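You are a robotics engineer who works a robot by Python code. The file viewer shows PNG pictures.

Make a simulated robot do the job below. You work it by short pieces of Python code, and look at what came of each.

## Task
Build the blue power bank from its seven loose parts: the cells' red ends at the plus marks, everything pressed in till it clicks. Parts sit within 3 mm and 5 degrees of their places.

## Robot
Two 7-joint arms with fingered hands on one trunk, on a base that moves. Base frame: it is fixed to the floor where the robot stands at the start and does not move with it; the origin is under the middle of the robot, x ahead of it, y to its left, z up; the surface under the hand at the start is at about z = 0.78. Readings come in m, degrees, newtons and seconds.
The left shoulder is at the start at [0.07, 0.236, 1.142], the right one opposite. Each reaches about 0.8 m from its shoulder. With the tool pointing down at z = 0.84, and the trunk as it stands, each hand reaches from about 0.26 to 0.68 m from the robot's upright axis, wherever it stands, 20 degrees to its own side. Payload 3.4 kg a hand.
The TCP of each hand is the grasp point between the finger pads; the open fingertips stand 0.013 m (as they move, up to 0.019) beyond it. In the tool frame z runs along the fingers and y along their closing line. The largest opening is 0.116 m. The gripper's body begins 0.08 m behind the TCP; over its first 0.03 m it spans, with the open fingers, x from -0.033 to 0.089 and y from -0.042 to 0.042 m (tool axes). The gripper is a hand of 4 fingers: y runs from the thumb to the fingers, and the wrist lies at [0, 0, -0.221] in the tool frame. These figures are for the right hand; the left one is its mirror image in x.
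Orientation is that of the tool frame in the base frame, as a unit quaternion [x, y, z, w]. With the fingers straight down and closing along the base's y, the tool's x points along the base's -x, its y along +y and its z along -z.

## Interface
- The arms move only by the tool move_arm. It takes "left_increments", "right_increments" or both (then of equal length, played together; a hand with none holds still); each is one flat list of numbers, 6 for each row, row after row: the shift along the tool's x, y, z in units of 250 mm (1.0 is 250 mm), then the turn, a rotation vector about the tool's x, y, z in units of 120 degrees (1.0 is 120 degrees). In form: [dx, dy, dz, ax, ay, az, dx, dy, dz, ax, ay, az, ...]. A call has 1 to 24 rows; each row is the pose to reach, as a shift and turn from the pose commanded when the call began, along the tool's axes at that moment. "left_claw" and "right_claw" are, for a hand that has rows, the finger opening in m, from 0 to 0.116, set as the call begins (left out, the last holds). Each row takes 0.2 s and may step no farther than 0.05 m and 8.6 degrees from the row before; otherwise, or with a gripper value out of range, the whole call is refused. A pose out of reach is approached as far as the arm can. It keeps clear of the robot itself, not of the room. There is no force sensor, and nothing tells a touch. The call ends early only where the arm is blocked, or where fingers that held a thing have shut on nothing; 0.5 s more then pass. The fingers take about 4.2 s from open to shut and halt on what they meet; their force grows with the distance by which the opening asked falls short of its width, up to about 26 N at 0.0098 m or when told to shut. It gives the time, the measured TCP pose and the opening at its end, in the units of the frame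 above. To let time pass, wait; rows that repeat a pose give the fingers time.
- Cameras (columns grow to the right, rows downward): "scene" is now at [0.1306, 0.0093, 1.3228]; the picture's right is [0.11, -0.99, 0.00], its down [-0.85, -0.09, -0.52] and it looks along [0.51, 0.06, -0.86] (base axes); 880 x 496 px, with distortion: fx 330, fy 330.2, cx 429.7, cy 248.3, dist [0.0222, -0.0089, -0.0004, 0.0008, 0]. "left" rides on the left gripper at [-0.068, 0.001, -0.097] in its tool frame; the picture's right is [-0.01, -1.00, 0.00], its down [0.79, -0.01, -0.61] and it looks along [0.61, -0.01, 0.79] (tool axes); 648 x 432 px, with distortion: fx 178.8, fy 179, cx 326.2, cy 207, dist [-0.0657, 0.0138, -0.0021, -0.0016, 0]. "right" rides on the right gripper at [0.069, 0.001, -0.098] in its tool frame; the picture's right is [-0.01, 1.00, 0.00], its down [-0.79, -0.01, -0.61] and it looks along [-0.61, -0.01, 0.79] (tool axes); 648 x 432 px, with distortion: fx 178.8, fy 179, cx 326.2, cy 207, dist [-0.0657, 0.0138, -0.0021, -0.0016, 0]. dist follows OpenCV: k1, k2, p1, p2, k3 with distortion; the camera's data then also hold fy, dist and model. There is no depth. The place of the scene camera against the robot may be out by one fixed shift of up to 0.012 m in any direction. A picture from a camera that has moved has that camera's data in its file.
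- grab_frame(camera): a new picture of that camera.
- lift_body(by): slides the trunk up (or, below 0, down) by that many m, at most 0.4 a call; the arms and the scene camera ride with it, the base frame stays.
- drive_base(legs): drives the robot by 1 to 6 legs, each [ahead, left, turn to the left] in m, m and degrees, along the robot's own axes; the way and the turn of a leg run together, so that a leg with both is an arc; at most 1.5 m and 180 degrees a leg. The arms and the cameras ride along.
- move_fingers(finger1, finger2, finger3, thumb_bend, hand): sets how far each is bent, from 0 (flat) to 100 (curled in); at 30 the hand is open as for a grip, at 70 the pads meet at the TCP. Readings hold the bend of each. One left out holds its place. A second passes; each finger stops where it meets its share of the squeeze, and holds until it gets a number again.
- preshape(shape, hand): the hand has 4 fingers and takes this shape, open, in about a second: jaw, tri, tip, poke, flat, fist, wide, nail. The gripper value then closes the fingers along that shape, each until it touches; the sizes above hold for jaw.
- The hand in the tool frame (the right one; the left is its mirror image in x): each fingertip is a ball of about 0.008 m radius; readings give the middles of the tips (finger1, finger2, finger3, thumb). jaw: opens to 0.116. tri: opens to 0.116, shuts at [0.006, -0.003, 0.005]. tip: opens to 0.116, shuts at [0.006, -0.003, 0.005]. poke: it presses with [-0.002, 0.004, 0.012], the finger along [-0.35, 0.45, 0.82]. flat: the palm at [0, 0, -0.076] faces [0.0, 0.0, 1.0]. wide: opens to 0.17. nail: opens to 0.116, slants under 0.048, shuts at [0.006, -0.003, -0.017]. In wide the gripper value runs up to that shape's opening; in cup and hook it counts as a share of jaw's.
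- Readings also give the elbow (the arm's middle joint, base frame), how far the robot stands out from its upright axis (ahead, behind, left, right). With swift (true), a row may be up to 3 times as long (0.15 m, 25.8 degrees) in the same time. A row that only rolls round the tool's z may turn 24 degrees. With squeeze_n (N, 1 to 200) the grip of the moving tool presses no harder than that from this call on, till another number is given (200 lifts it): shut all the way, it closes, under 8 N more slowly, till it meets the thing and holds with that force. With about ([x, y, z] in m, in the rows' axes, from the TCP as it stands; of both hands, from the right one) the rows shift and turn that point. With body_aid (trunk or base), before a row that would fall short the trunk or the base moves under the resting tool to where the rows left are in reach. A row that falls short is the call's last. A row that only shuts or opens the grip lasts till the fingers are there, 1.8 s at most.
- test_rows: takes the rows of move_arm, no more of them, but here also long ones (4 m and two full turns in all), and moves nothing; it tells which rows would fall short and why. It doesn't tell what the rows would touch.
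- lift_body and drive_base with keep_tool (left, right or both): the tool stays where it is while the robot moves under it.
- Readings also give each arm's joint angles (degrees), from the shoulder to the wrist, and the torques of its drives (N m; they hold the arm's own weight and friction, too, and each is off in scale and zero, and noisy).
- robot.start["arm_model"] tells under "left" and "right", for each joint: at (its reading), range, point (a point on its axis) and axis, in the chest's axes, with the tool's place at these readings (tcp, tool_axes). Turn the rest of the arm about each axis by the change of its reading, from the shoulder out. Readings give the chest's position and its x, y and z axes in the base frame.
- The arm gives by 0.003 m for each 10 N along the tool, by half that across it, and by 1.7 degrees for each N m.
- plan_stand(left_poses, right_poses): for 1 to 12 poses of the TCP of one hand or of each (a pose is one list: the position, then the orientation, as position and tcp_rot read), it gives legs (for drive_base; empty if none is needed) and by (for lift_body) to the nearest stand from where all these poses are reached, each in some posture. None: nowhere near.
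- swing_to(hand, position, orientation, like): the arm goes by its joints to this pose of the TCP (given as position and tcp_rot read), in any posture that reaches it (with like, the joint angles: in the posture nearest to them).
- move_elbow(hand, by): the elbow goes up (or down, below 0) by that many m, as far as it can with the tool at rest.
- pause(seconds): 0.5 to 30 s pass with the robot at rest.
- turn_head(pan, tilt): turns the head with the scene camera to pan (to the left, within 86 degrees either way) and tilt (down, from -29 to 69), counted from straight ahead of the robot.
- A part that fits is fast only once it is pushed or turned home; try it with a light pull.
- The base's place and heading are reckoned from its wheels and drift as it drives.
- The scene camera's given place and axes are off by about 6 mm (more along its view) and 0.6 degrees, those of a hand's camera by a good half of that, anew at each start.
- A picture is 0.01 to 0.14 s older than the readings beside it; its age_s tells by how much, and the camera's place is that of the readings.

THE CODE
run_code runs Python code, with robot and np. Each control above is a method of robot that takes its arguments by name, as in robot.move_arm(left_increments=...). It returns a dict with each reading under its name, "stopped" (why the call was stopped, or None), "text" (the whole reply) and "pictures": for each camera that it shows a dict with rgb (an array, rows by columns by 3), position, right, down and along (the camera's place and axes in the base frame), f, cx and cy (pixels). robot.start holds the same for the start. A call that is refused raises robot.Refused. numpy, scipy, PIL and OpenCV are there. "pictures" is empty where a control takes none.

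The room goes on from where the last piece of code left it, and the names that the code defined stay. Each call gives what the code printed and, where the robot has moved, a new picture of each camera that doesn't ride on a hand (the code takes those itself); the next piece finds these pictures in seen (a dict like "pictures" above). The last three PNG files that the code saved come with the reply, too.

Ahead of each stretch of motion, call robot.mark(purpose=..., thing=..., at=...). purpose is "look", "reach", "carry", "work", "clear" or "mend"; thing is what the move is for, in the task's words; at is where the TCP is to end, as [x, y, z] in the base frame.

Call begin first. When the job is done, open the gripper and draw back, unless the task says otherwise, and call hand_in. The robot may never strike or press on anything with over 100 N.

Request:
begin()

```text
The code runs in /workdir/runs/start0.
time_s: 0.0
left_position: [0.3878, 0.275, 1.0879]
left_tcp_rot: [-0.001, 1.0, 0.0, 0.0]
left_width: 0.116
left_shape: jaw
left_bend: [30.0, 30.0, 30.0, 30.0]
left_fingertips: [[-0.019, 0.0658, 0.0056], [0.0191, 0.0656, 0.0049], [0.0188, -0.0666, 0.0051], [-0.019, -0.0653, 0.0054]]
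left_joint angles: [-12.0, 127.5, 30.4, 115.2, -51.0, 86.4, -51.8]
left_joint torques: [10.21, 7.68, 5.44, -2.38, -0.05, -0.01, -0.04]
left_elbow: [0.1308, 0.4421, 1.313]
right_position: [0.5582, -0.1128, 1.0442]
right_tcp_rot: [0.0, 1.0, 0.001, -0.001]
right_width: 0.116
right_shape: jaw
right_bend: [30.0, 30.0, 30.0, 30.0]
right_fingertips: [[0.0196, 0.0665, 0.0046], [-0.0194, 0.0654, 0.0047], [-0.0191, -0.0653, 0.0057], [0.0187, -0.066, 0.0047]]
right_joint angles: [92.7, 19.2, -69.9, 66.1, -96.4, 110.2, 136.3]
right_joint torques: [15.12, -0.85, 6.24, 0.0, -0.04, -0.02, -0.35]
right_elbow: [0.3352, -0.2996, 1.1642]
trunk travel left (down, up): [-0.649, 0.291]
robot x, y, heading: [-0.0005, 0.0004, -0.0]
stands out: [0.608, 0.263, 0.523, 0.375]
chest position: [0.0022, 0.0015, 1.1418]
chest axes: [[1.0, 0.0, -0.0028], [0.0, 1.0, -0.0007], [0.0028, 0.0007, 1.0]]
head pan, tilt: [6.2, 58.7]
at 0 s; pictures: scene
```

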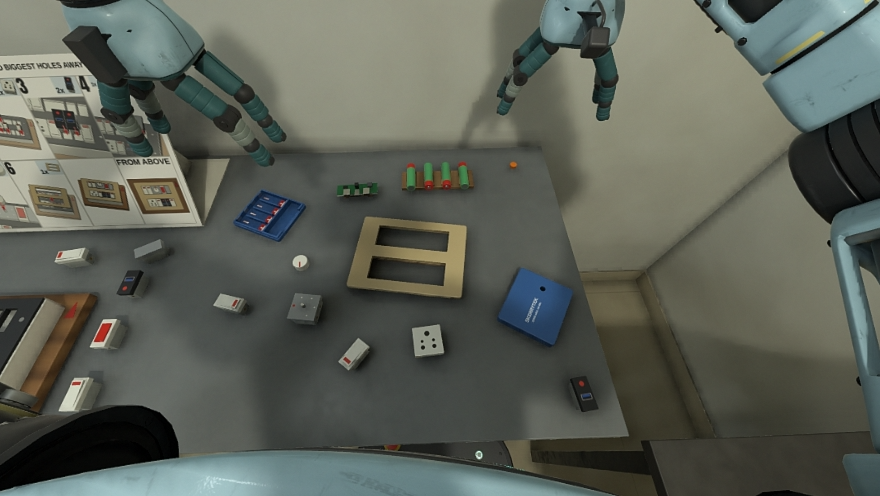

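```python
import numpy as np, cv2, json
from PIL import Image
print(robot.start.keys())
print({k:v for k,v in robot.start.items() if k not in ('pictures','text')})
p=robot.start['pictures']['scene']
print({k:v for k,v in p.items() if k!='rgb'})
def crop(p,box,s,name):
    im=p['rgb'] if isinstance(p,dict) else p
    x0,y0,x1,y1=box
    c=cv2.resize(im[y0:y1,x0:x1],None,fx=s,fy=s,interpolation=cv2.INTER_CUBIC)
    Image.fromarray(c).save(name)
crop(p,(210,140,590,360),4,'a.png')
L=robot.grab_frame(camera='left'); R=robot.grab_frame(camera='right')
print(L.keys())
crop(L['pictures']['left'],(0,0,648,432),2,'l.png');crop(R['pictures']['right'],(0,0,648,432),2,'r.png')
print({k:v for k,v in L['pictures']['left'].items() if k!='rgb'})
```

```text
dict_keys(['stopped', 'text', 'time_s', 'left_position', 'left_tcp_rot', 'left_width', 'left_shape', 'left_bend', 'left_fingertips', 'left_joint angles', 'left_joint torques', 'left_elbow', 'right_position', 'right_tcp_rot', 'right_width', 'right_shape', 'right_bend', 'right_fingertips', 'right_joint angles', 'right_joint torques', 'right_elbow', 'trunk travel left (down, up)', 'robot x, y, heading', 'stands out', 'chest position', 'chest axes', 'head pan, tilt', 'pictures', 'arm_model'])
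{'stopped': None, 'time_s': 0.0, 'left_position': [0.3878, 0.275, 1.0879], 'left_tcp_rot': [-0.001, 1.0, 0.0, 0.0], 'left_width': 0.116, 'left_shape': 'jaw', 'left_bend': [30.0, 30.0, 30.0, 30.0], 'left_fingertips': [[-0.019, 0.0658, 0.0056], [0.0191, 0.0656, 0.0049], [0.0188, -0.0666, 0.0051], [-0.019, -0.0653, 0.0054]], 'left_joint angles': [-12.0, 127.5, 30.4, 115.2, -51.0, 86.4, -51.8], 'left_joint torques': [10.21, 7.68, 5.44, -2.38, -0.05, -0.01, -0.04], 'left_elbow': [0.1308, 0.4421, 1.313], 'right_position': [0.5582, -0.1128, 1.0442], 'right_tcp_rot': [0.0, 1.0, 0.001, -0.001], 'right_width': 0.116, 'right_shape': 'jaw', 'right_bend': [30.0, 30.0, 30.0, 30.0], 'right_fingertips': [[0.0196, 0.0665, 0.0046], [-0.0194, 0.0654, 0.0047], [-0.0191, -0.0653, 0.0057], [0.0187, -0.066, 0.0047]], 'right_joint angles': [92.7, 19.2, -69.9, 66.1, -96.4, 110.2, 136.3], 'right_joint torques': [15.12, -0.85, 6.24, 0.0, -0.04, -0.02, -0.35], 'right_elbow': [0.3352, -0.2996, 1.1642], 'trunk travel left (down, up)': [-0.649, 0.291], 'robot x, y, heading': [-0.0005, 0.0004, -0.0], 'stands out': [0.608, 0.263, 0.523, 0.375], 'chest position': [0.0022, 0.0015, 1.1418], 'chest axes': [[1.0, 0.0, -0.0028], [0.0, 1.0, -0.0007], [0.0028, 0.0007, 1.0]], 'head pan, tilt': [6.2, 58.7], 'arm_model': {'left': {'at': [-12.0, 127.52, 30.38, 115.2, -50.98, 86.39, -51.77], 'range': [[-66.0, 170.0], [-23.0, 147.0], [-147.0, 147.0], [2.0, 144.0], [-164.0, 164.0], [-115.0, 115.0], [-172.0, 172.0]], 'point': [[0.0668, 0.1684, 0.0004], [0.0668, 0.2353, 0.0004], [0.0771, 0.3003, 0.0494], [0.1276, 0.4433, 0.1698], [0.2184, 0.4002, 0.1821], [0.3805, 0.273, 0.1699], [0.3808, 0.273, 0.1149]], 'axis': [[0.0, -1.0, -0.0007], [0.9787, 0.0001, -0.2052], [-0.125, -0.7927, -0.5966], [0.3545, 0.526, -0.7731], [-0.7852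, 0.6164, 0.0593], [0.6176, 0.7864, 0.0039], [-0.0053, -0.0009, 1.0]], 'slides': [False, False, False, False, False, False, False], 'tcp': [0.3816, 0.2732, -0.0515], 'tool_axes': [[-1.0, -0.0015, -0.0053], [-0.0015, 1.0, 0.0009], [0.0053, 0.0009, -1.0]]}, 'right': {'at': [92.73, 19.16, -69.87, 66.09, -96.44, 110.18, 136.25], 'range': [[-66.0, 170.0], [-23.0, 147.0], [-147.0, 147.0], [2.0, 144.0], [-164.0, 164.0], [-115.0, 115.0], [-172.0, 172.0]], 'point': [[0.0668, -0.17, 0.0002], [0.0668, -0.2369, 0.0001], [0.1442, -0.2638, 0.004], [0.3332, -0.3013, 0.0234], [0.4175, -0.2544, 0.0543], [0.5512, -0.1146, 0.1261], [0.5514, -0.1145, 0.0711]], 'axis': [[0.0, -1.0, -0.0007], [0.0504, 0.0007, -0.9987], [0.9434, -0.3283, 0.0474], [-0.1602, -0.3258, 0.9318], [0.6479, 0.6775, 0.3483], [-0.722, 0.6919, -0.0026], [0.0043, 0.0007, -1.0]], 'slides': [False, False, False, False, False, False, False], 'tcp': [0.5521, -0.1144, -0.0953], 'tool_axes': [[-1.0, 0.0005, -0.0043], [0.0005, 1.0, 0.0007], [0.0043, 0.0007, -1.0]]}}}
{'position': array([0.1306, 0.0093, 1.3228]), 'right': array([ 1.085e-01, -9.941e-01,  4.000e-04]), 'down': array([-0.8509, -0.0931, -0.517 ]), 'along': array([ 0.514 ,  0.0558, -0.856 ]), 'f': 330.0, 'cx': 429.7, 'cy': 248.3, 'fy': 330.2, 'dist': array([ 0.0222, -0.0089, -0.0004,  0.0008,  0.    ]), 'model': 'radial', 'age_s': 0.041}
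dict_keys(['stopped', 'text', 'taken', 'pictures'])
{'position': array([0.4572, 0.2755, 1.1857]), 'right': array([ 0.01  , -0.9999,  0.0018]), 'down': array([-0.7944, -0.0069,  0.6074]), 'along': array([-0.6073, -0.0075, -0.7944]), 'f': 178.8, 'cx': 326.2, 'cy': 207.0, 'fy': 179.0, 'dist': array([-0.0657,  0.0138, -0.0021, -0.0016,  0.    ]), 'model': 'radial', 'age_s': 0.033}
at 0 s; pictures: a.png, l.png, r.png
```

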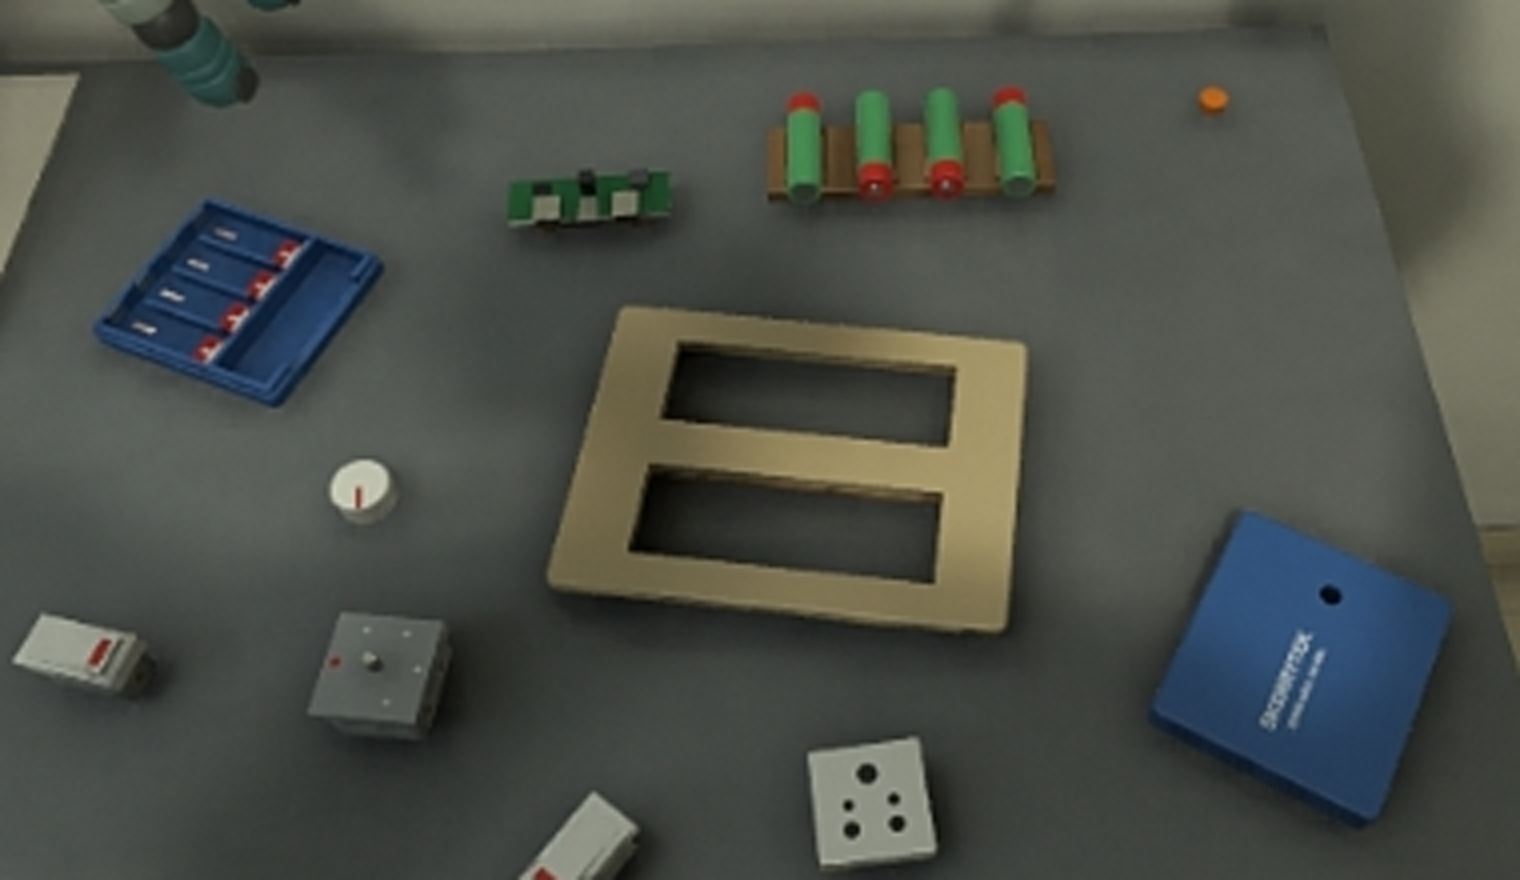

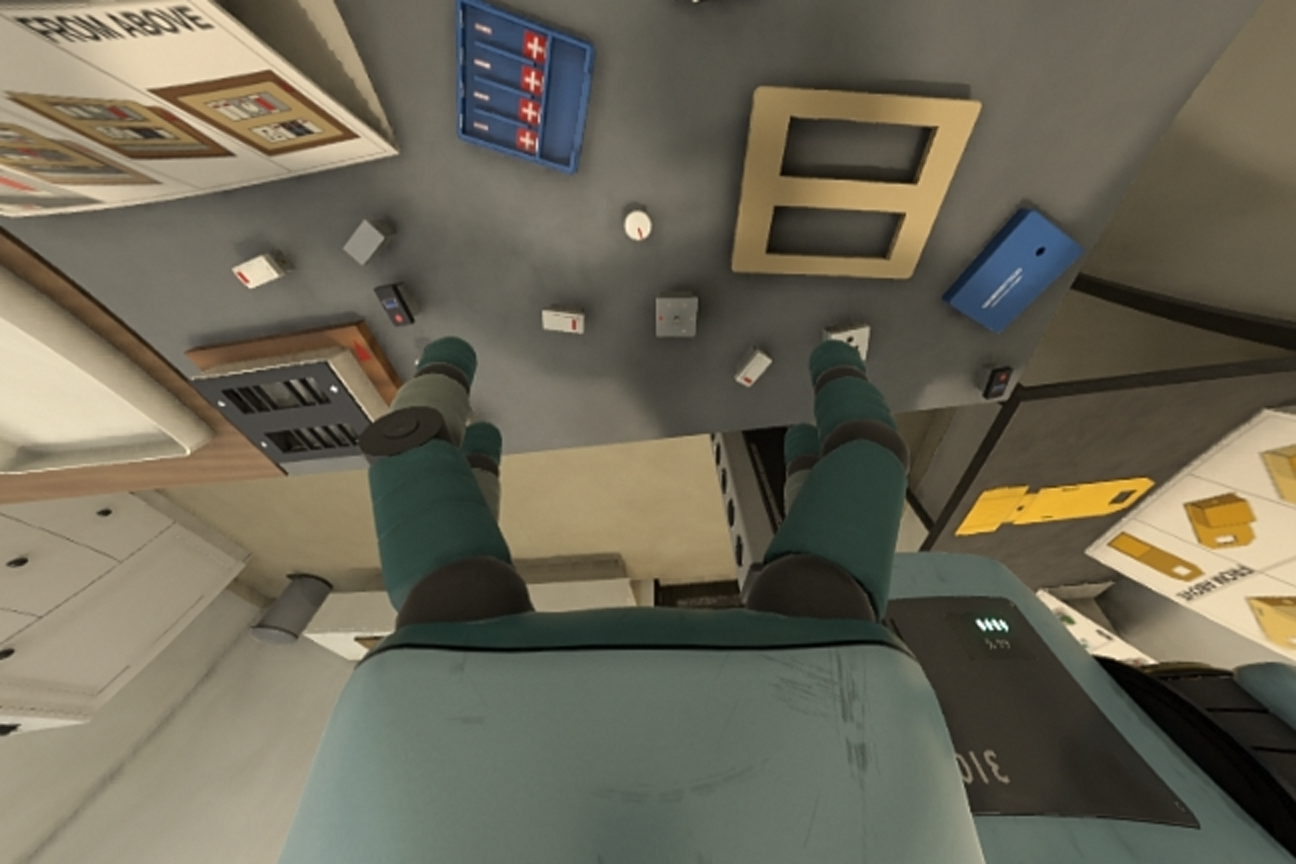

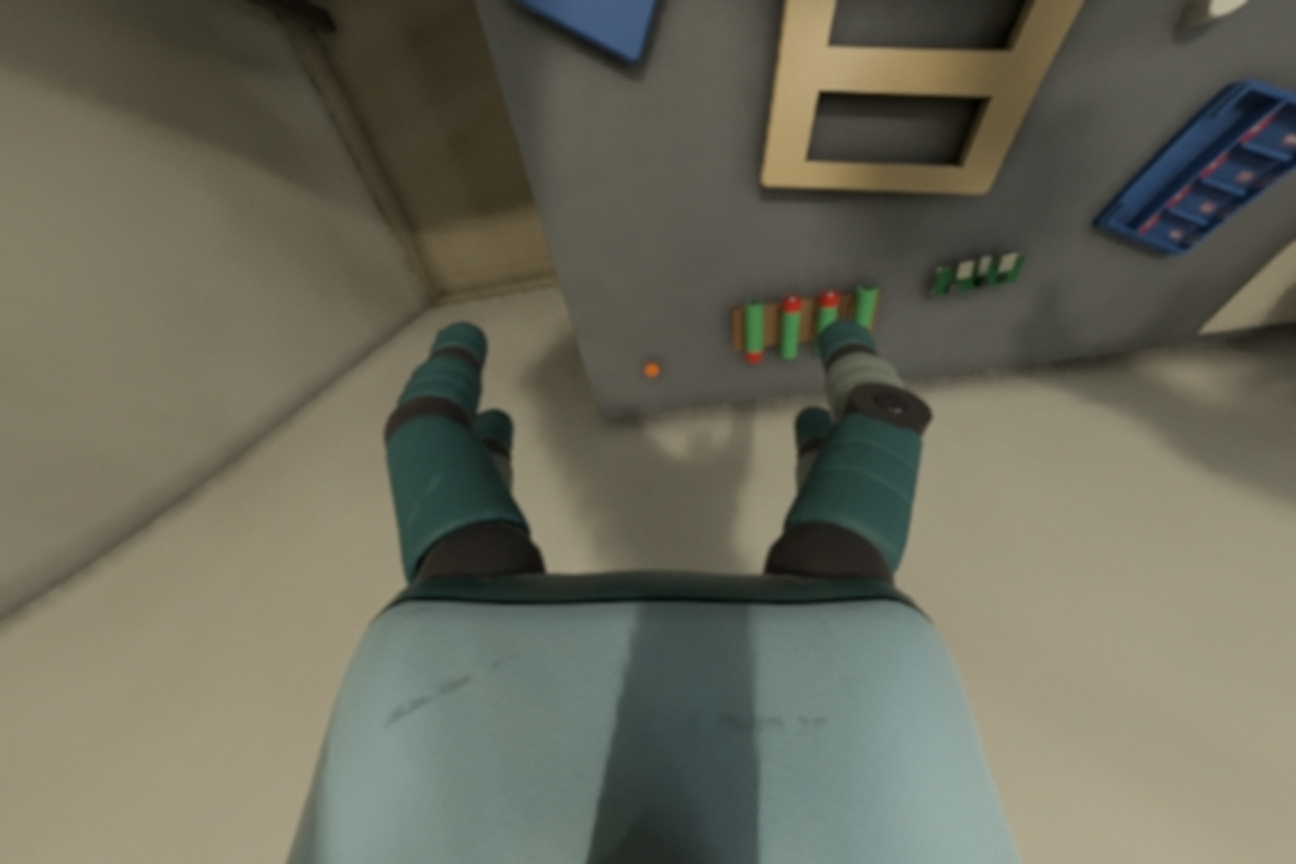

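```python
def grab(cam,n=1):
    ps=[robot.grab_frame(camera=cam)['pictures'][cam] for _ in range(n)]
    p=dict(ps[-1]); p['rgb']=np.clip(np.mean([q['rgb'].astype(float) for q in ps],0)+.5,0,255).astype(np.uint8)
    return p
S0=grab('scene',6); L0=grab('left',6); R0=grab('right',6)
crop(S0,(225,150,395,250),9,'a.png')
crop(L0,(215,0,325,100),10,'l.png')
crop(L0,(440,170,648,380),5,'r.png')
```

```text
at 0 s; pictures: a.png, l.png, r.png
```

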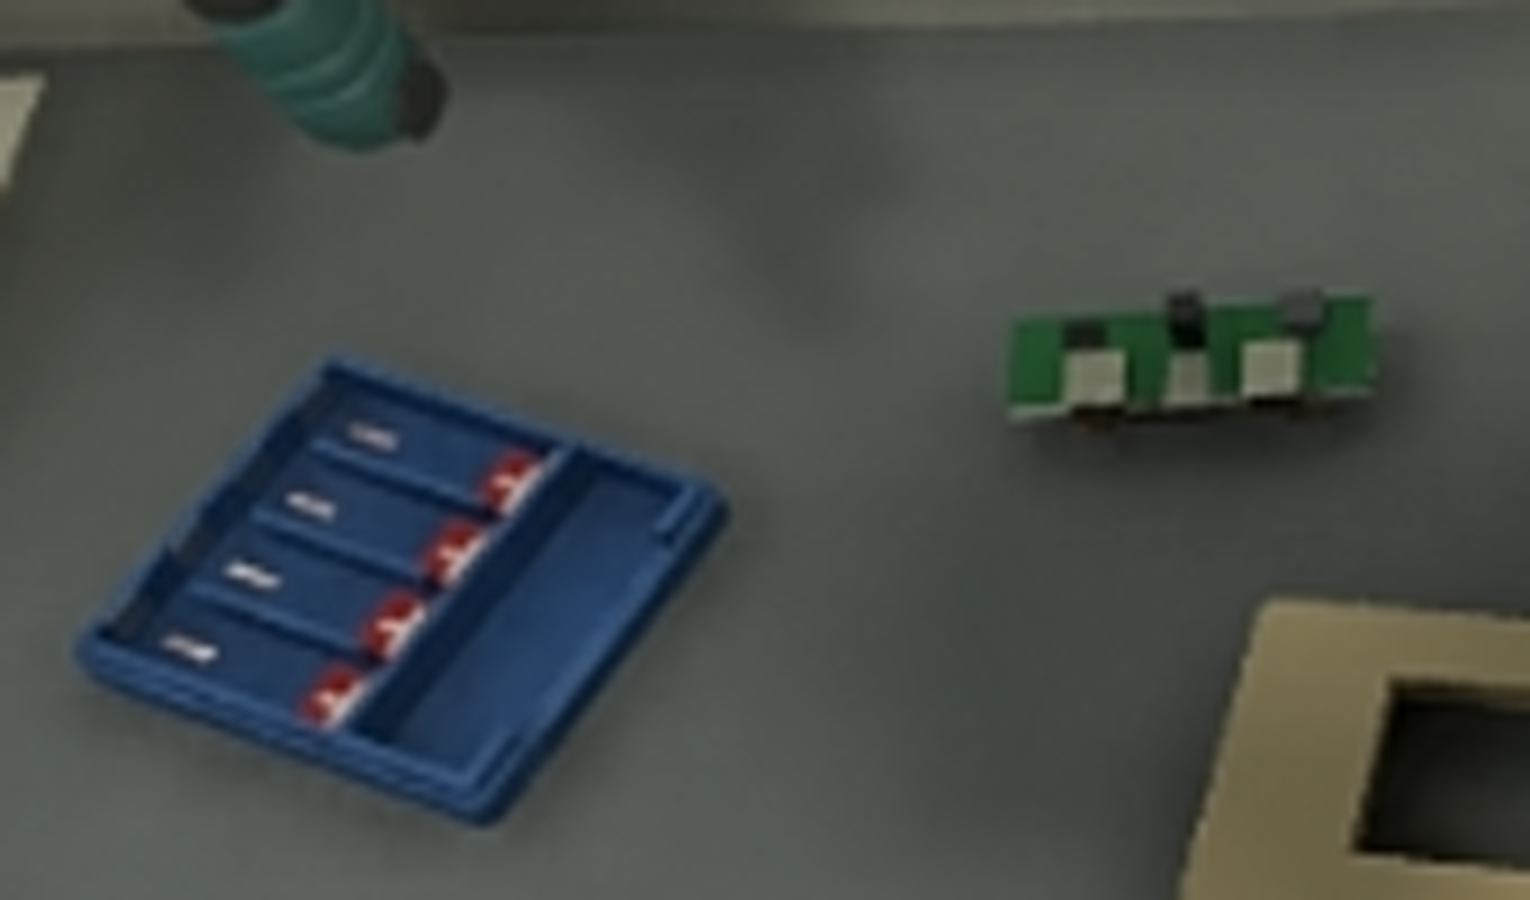

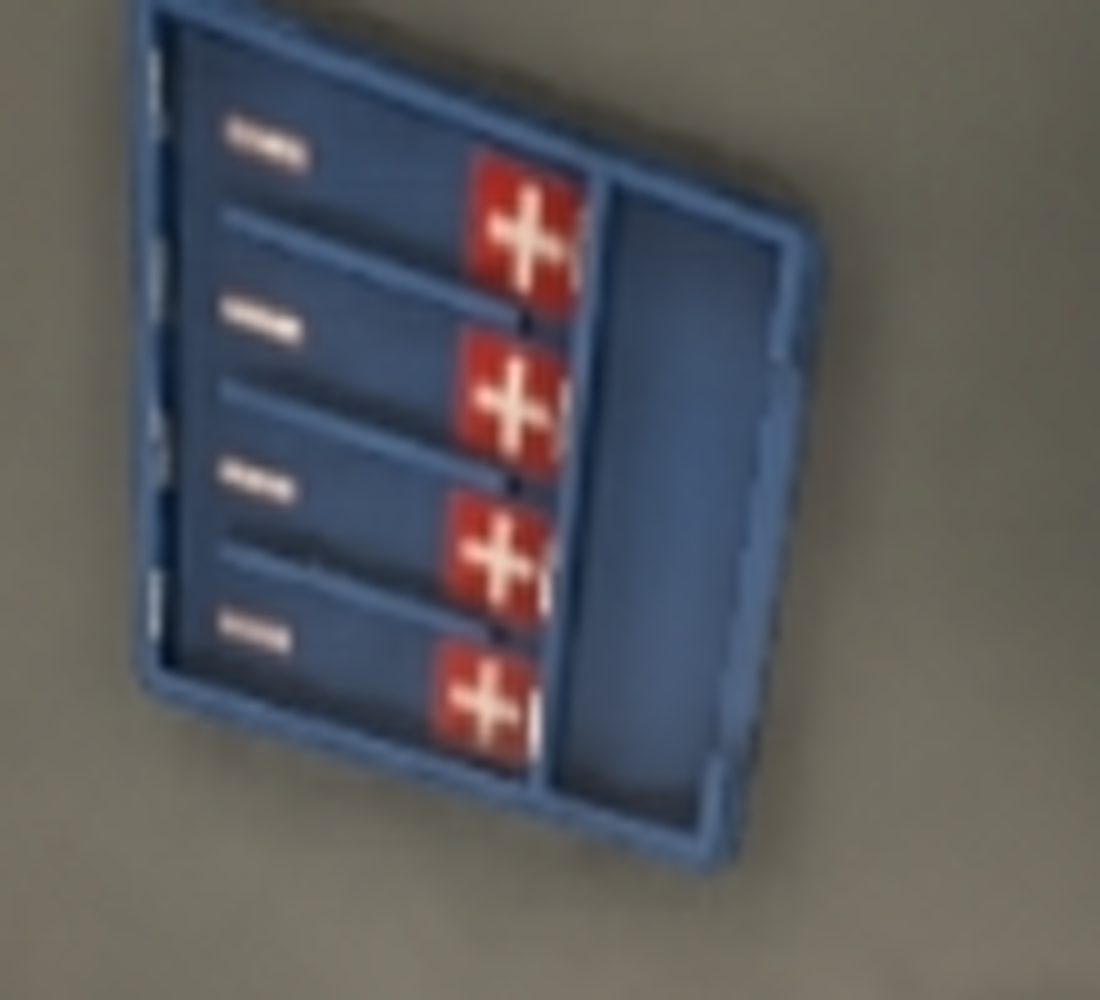

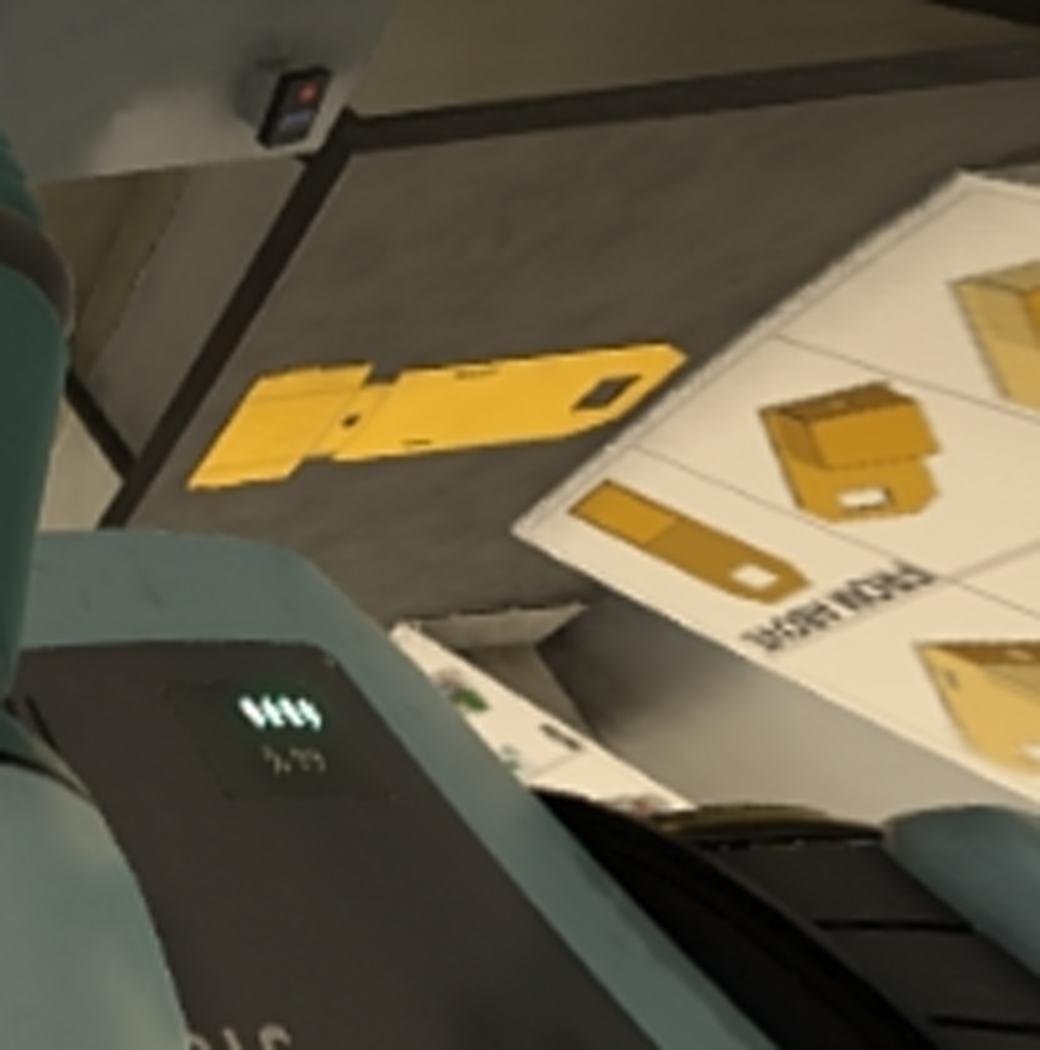

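```python
from scipy.spatial.transform import Rotation as Rot
from scipy.optimize import least_squares
np.set_printoptions(precision=4,suppress=True,linewidth=150)
def Kof(p): return np.array([[p['f'],0,p['cx']],[0,p['fy'],p['cy']],[0,0,1.]])
def Rof(p):
    M=np.array([p['right'],p['down'],p['along']]).T
    u,s,v=np.linalg.svd(M); return u@v
def ray(p,uv):
    x=cv2.undistortPointsIter(np.array([[uv]],float),Kof(p),np.array(p['dist'],float),None,None,(cv2.TERM_CRITERIA_COUNT|cv2.TERM_CRITERIA_EPS,100,1e-9))[0,0]
    d=Rof(p)@np.array([x[0],x[1],1]); return np.array(p['position']),d/np.linalg.norm(d)
def onz(p,uv,z):
    o,d=ray(p,uv); return o+d*(z-o[2])/d[2]
def proj(p,P):
    P=np.atleast_2d(np.array(P,float)); c=(P-p['position'])@Rof(p)
    uv,_=cv2.projectPoints(c,np.zeros(3),np.zeros(3),Kof(p),np.array(p['dist'],float)); return uv[:,0]
def tri(*obs):
    A=np.zeros((3,3));b=np.zeros(3)
    for p,uv in obs:
        o,d=ray(p,uv);M=np.eye(3)-np.outer(d,d);A+=M;b+=M@o
    X=np.linalg.solve(A,b)
    return X,[np.round(proj(p,X)[0]-uv,1) for p,uv in obs]
def cp(box,s,x,y): return np.array([box[0]+(x+.5)/s-.5, box[1]+(y+.5)/s-.5])
bs=(225,150);bl=(215,0)
for n,a,b in [('far+ corner',(705,483),(803,228)),('near+ corner',(477,790),(718,848)),('near- corner',(85,640),(145,680))]:
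    print(n,tri((S0,cp(bs,9,*a)),(L0,cp(bl,10,*b))))
print('button',tri((S0,(513,164.7)),(R0,(325.5,184.5))))
print('hole',tri((S0,(542.2,288.4)),(L0,(520.2,125.2))))
crop(S0,(390,145,540,205),10,'a.png')
crop(S0,(485,255,585,355),10,'l.png')
crop(R0,(300,100,530,210),6,'r.png')
```

```text
far+ corner (array([0.531 , 0.322 , 0.7834]), [array([-2.5,  1.1]), array([ 2.4, -2.7])])
near+ corner (array([0.4437, 0.3449, 0.7848]), [array([-3. ,  0.8]), array([ 2.3, -1.9])])
near- corner (array([0.4708, 0.4433, 0.7888]), [array([-3.9,  0.4]), array([ 3. , -2.2])])
button (array([ 0.703 , -0.1189,  0.7742]), [array([-0.4, -0.3]), array([-0.4, -0.2])])
hole (array([ 0.385 , -0.1565,  0.7911]), [array([-2.1,  2.3]), array([ 3.4, -1.4])])
at 0 s; pictures: a.png, l.png, r.png
```

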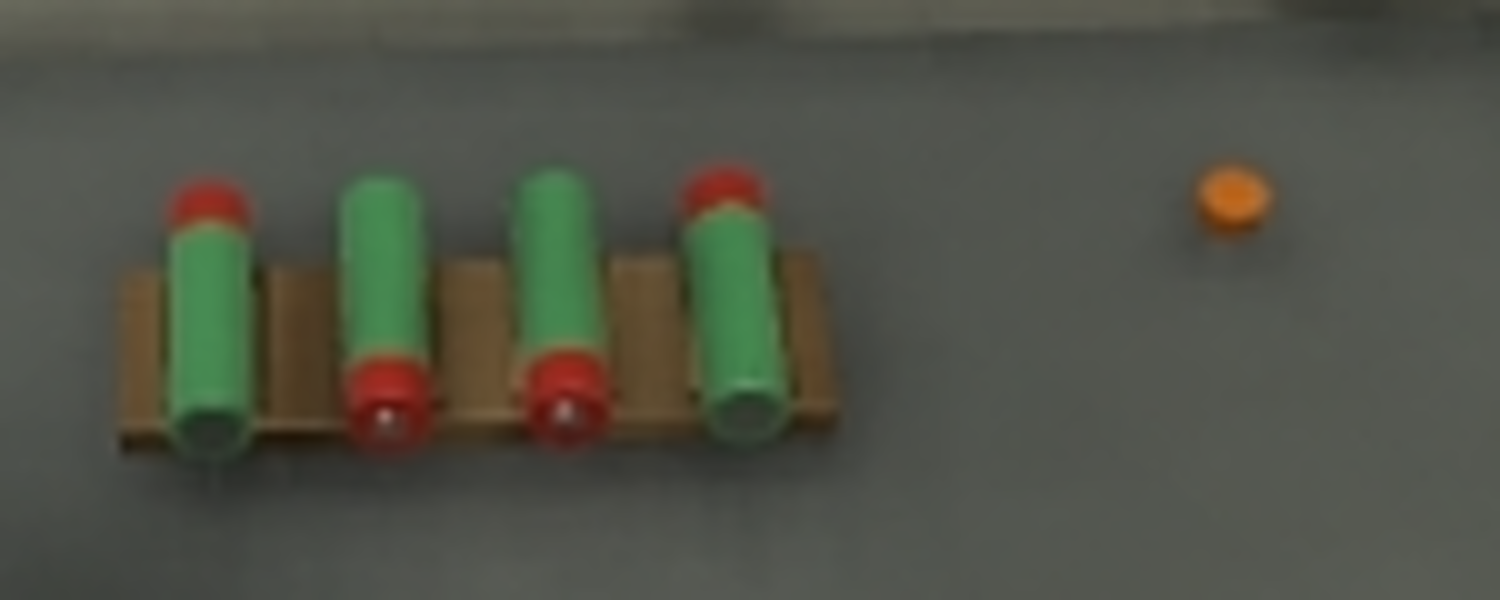

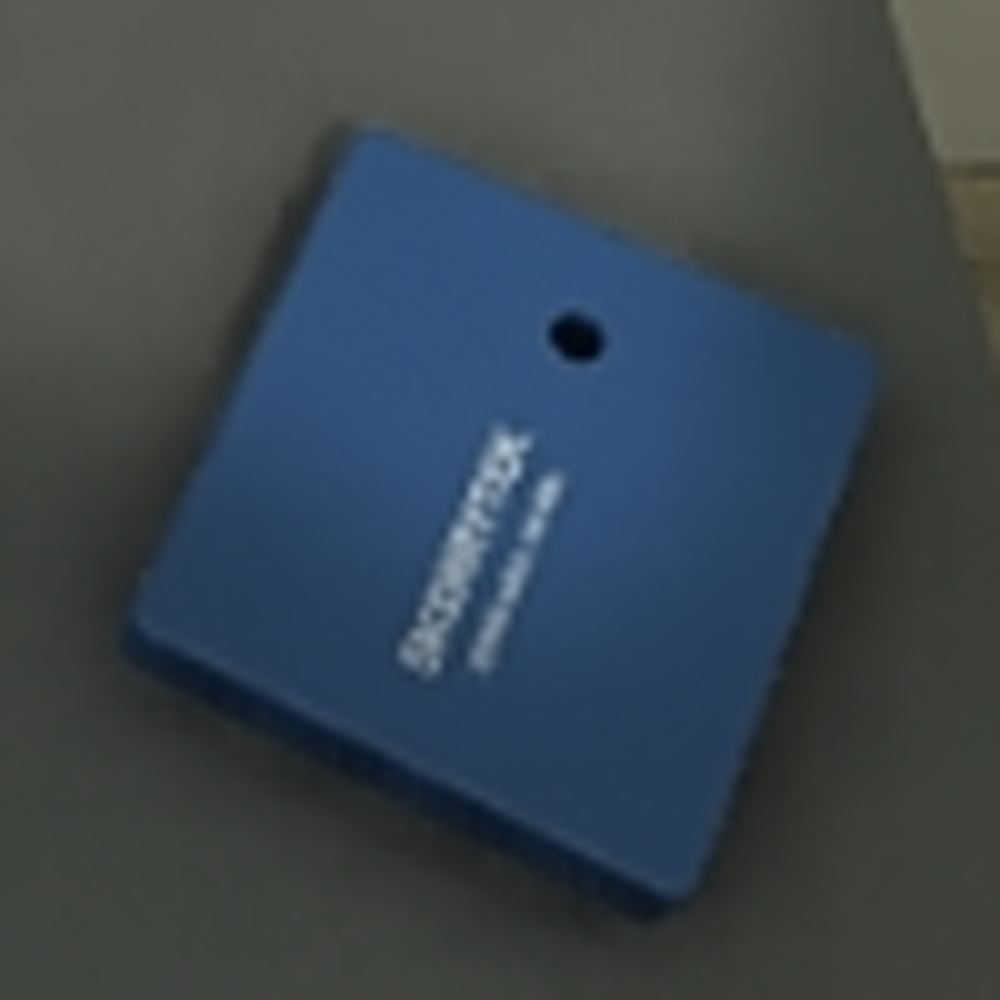

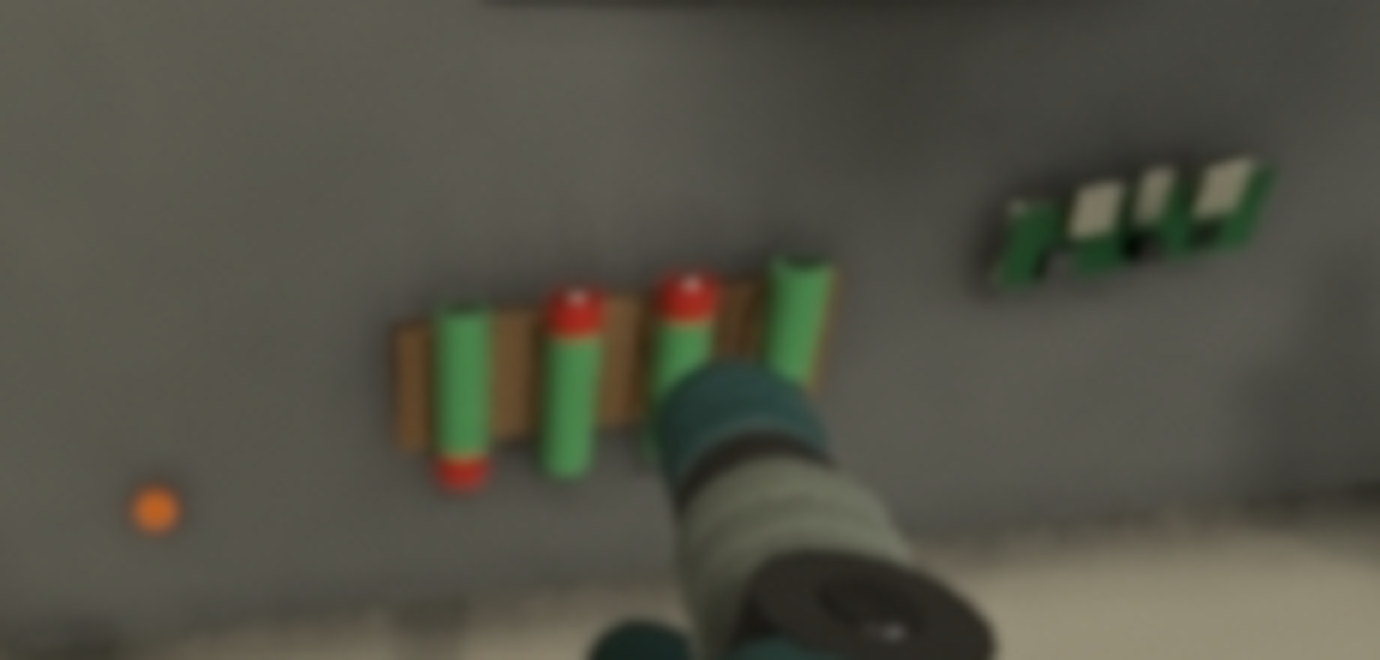

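```python
def ortho(p,c,half,z,res=0.0002,name=None,yaw=0,grid=0.01):
    # picture up = +x (turned by yaw), left = +y
    hx,hy=half if hasattr(half,'__len__') else (half,half)
    a=np.arange(hx,-hx,-res); b=np.arange(hy,-hy,-res)
    A,B=np.meshgrid(a,b,indexing='ij'); cs,sn=np.cos(np.radians(yaw)),np.sin(np.radians(yaw))
    P=np.stack([c[0]+cs*A-sn*B,c[1]+sn*A+cs*B,np.full_like(A,z)],-1)
    q=(P-p['position'])@Rof(p); x=q[...,0]/q[...,2];y=q[...,1]/q[...,2]
    k1,k2,p1,p2,k3=p['dist'];r2=x*x+y*y;f=1+k1*r2+k2*r2*r2
    u=p['f']*(x*f+2*p1*x*y+p2*(r2+2*x*x))+p['cx'];v=p['fy']*(y*f+p1*(r2+2*y*y)+2*p2*x*y)+p['cy']
    u[q[...,2]<=0]=-99
    im=cv2.remap(p['rgb'],u.astype(np.float32),v.astype(np.float32),cv2.INTER_CUBIC)
    if grid:
        ov=im.copy()
        for g in np.arange(-int(hx/grid),int(hx/grid)+1):
            r=int(round((hx-g*grid)/res)); cv2.line(ov,(0,r),(im.shape[1],r),(255,255,0),1); cv2.putText(im,'%d'%round(g*grid*1000),(2,r-2),0,0.4,(255,255,0),1);cv2.putText(ov,'%d'%round(g*grid*1000),(2,r-2),0,0.4,(255,255,0),1)
        for g in np.arange(-int(hy/grid),int(hy/grid)+1):
            r=int(round((hy-g*grid)/res)); cv2.line(ov,(r,0),(r,im.shape[0]),(255,255,0),1); cv2.putText(im,'%d'%round(g*grid*1000),(r+2,12),0,0.4,(255,255,0),1);cv2.putText(ov,'%d'%round(g*grid*1000),(r+2,12),0,0.4,(255,255,0),1)
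        im=cv2.addWeighted(im,.75,ov,.25,0)
    if name: Image.fromarray(im).save(name)
    return im
ortho(S0,(0.5,0.15),(0.3,0.45),0.79,0.0006,'a.png',grid=0.05)
ortho(L0,(0.5,0.39),0.09,0.79,0.0002,'l.png');
ortho(R0,(0.6,0.1),(0.15,0.3),0.79,0.0004,'r.png',grid=0.05);
```

```text
at 0 s; pictures: a.png, l.png, r.png
```

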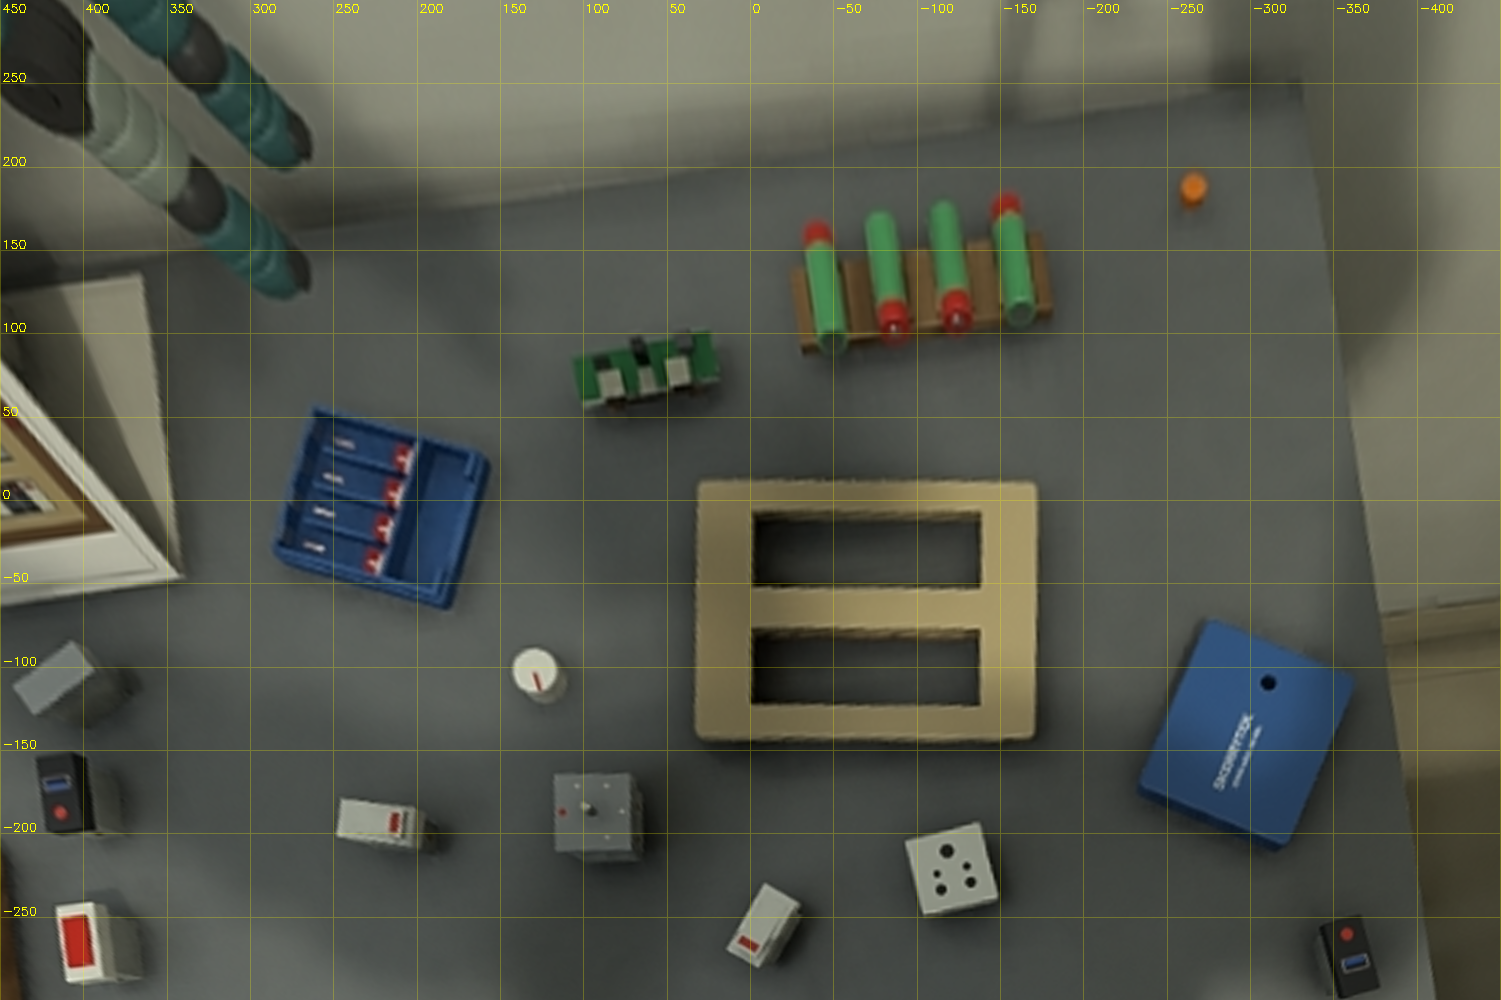

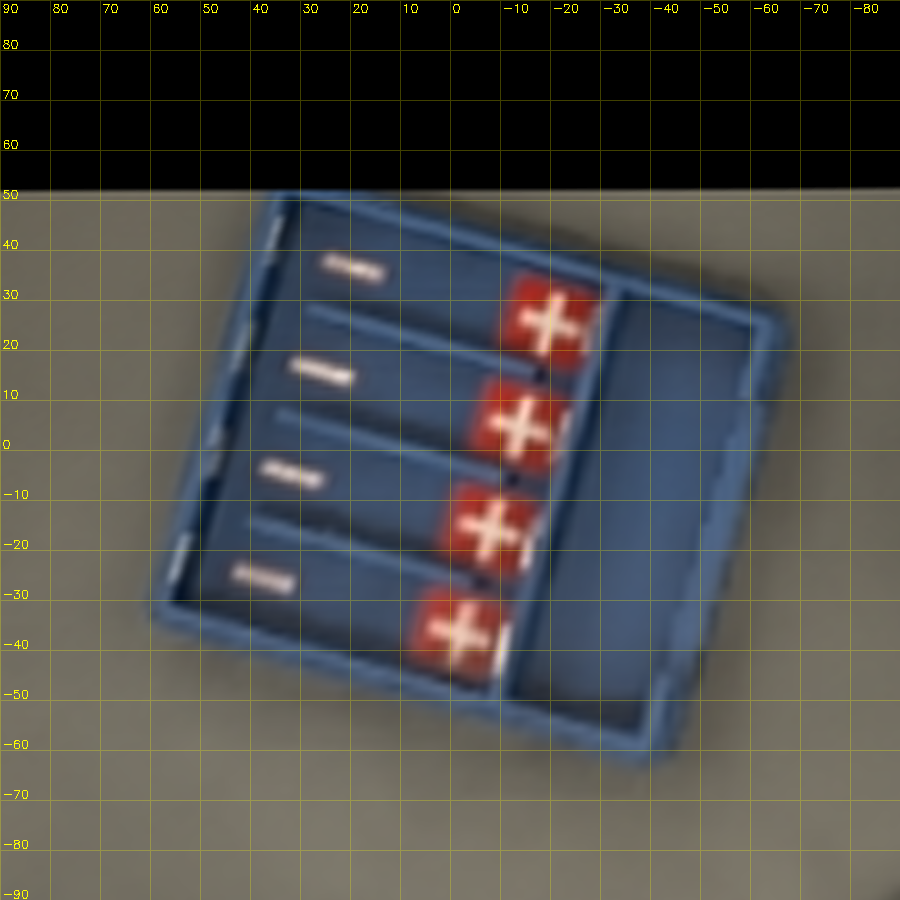

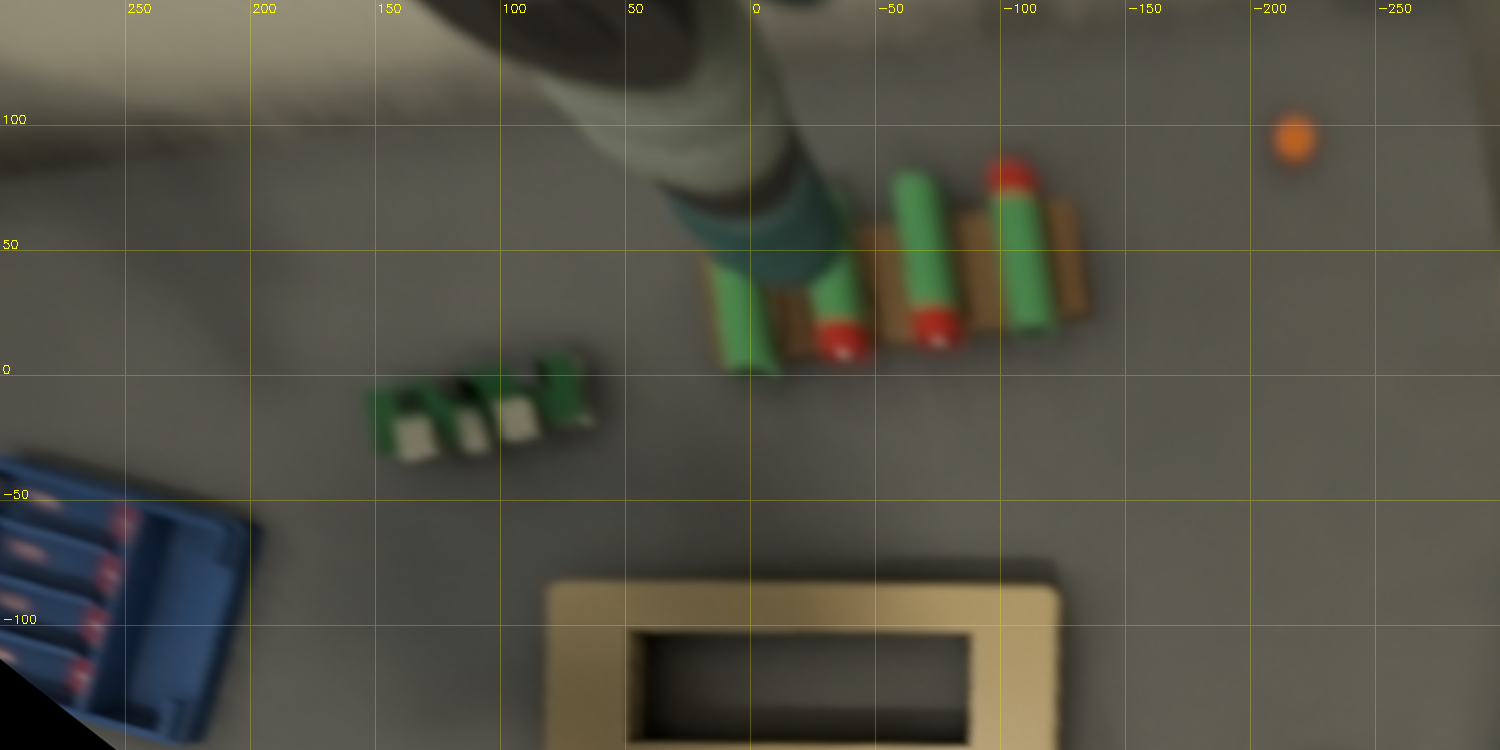

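```python
for n,uv in [('front R',(628,435)),('front mid',(400,444)),('front L',(185,454)),('back R',(541,147)),('back L',(240,156)),('tab2 corner',(643,441)),('tab2 edge',(868,432)),('tab2 edge b',(660,495))]:
    print(n,onz(S0,uv,0.775))
print('floor corner',onz(S0,(637,280),0),onz(S0,(700,435),0))
def quat(hand,cam_heading,tilt=(0,0)):
    # tool down, hand camera lying toward cam_heading
    base=Rot.from_quat([0,1,0,0]); a=cam_heading-(0 if hand=='left' else 180)
    return (Rot.from_euler('z',a,degrees=True)*base*Rot.from_euler('xy',tilt,degrees=True)).as_quat()
def P(hand,p,h): return [float(v) for v in list(p)+list(quat(hand,h))]
for hand in ('left','right'):
    sets={'cells':[P(hand,(0.63,0.105,0.795),187.5),P(hand,(0.65,-0.01,0.795),187.5),P(hand,(0.47,0.405,0.8),75),P(hand,(0.53,0.39,0.8),255),P(hand,(0.58,0.213,0.8),187.5)],
      'lid':[P(hand,(0.36,-0.148,0.79),156),P(hand,(0.495,0.38,0.8),75)],
      'button':[P(hand,(0.7,-0.118,0.79),187),P(hand,(0.49,0.355,0.81),187)]}
    sets['all']=sum(sets.values(),[])
    for k,v in sets.items():
        r=robot.plan_stand(**{hand+'_poses':v}); print(hand,k,r['text'])
crop(L0,(300,180,520,330),6,'l.png')
crop(S0,(300,400,880,496),3,'a.png')
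```

```text
front R [ 0.1796 -0.2713  0.775 ]
front mid [0.132  0.0518 0.775 ]
front L [0.0886 0.3488 0.775 ]
back R [ 0.7663 -0.1863  0.775 ]
back L [0.6595 0.5085 0.775 ]
tab2 corner [ 0.1744 -0.2908  0.775 ]
tab2 edge [ 0.2205 -0.6156  0.775 ]
tab2 edge b [ 0.1134 -0.2991  0.775 ]
floor corner [ 0.862  -0.8269  0.    ] [ 0.2772 -0.9138  0.    ]
left cells legs: [[0.075, 0.075, 0.0], [0.0, 0.0, -30.0]]
by: -0.1
left lid legs: [[0.0, 0.0, -15.0]]
by: 0.0
left button legs: [[0.0, 0.0, -60.0]]
by: -0.1
left all legs: [[0.0, 0.0, -60.0]]
by: -0.1
right cells legs: [[0.075, 0.225, 0.0], [0.0, 0.0, 30.0]]
by: 0.0
right lid legs: [[0.075, 0.375, 0.0]]
by: 0.0
right button legs: [[0.075, 0.15, 0.0], [0.0, 0.0, 30.0]]
by: -0.1
right all legs: [[0.075, 0.225, 0.0], [0.0, 0.0, 30.0]]
by: 0.0
at 0 s; pictures: scene, l.png, a.png
```

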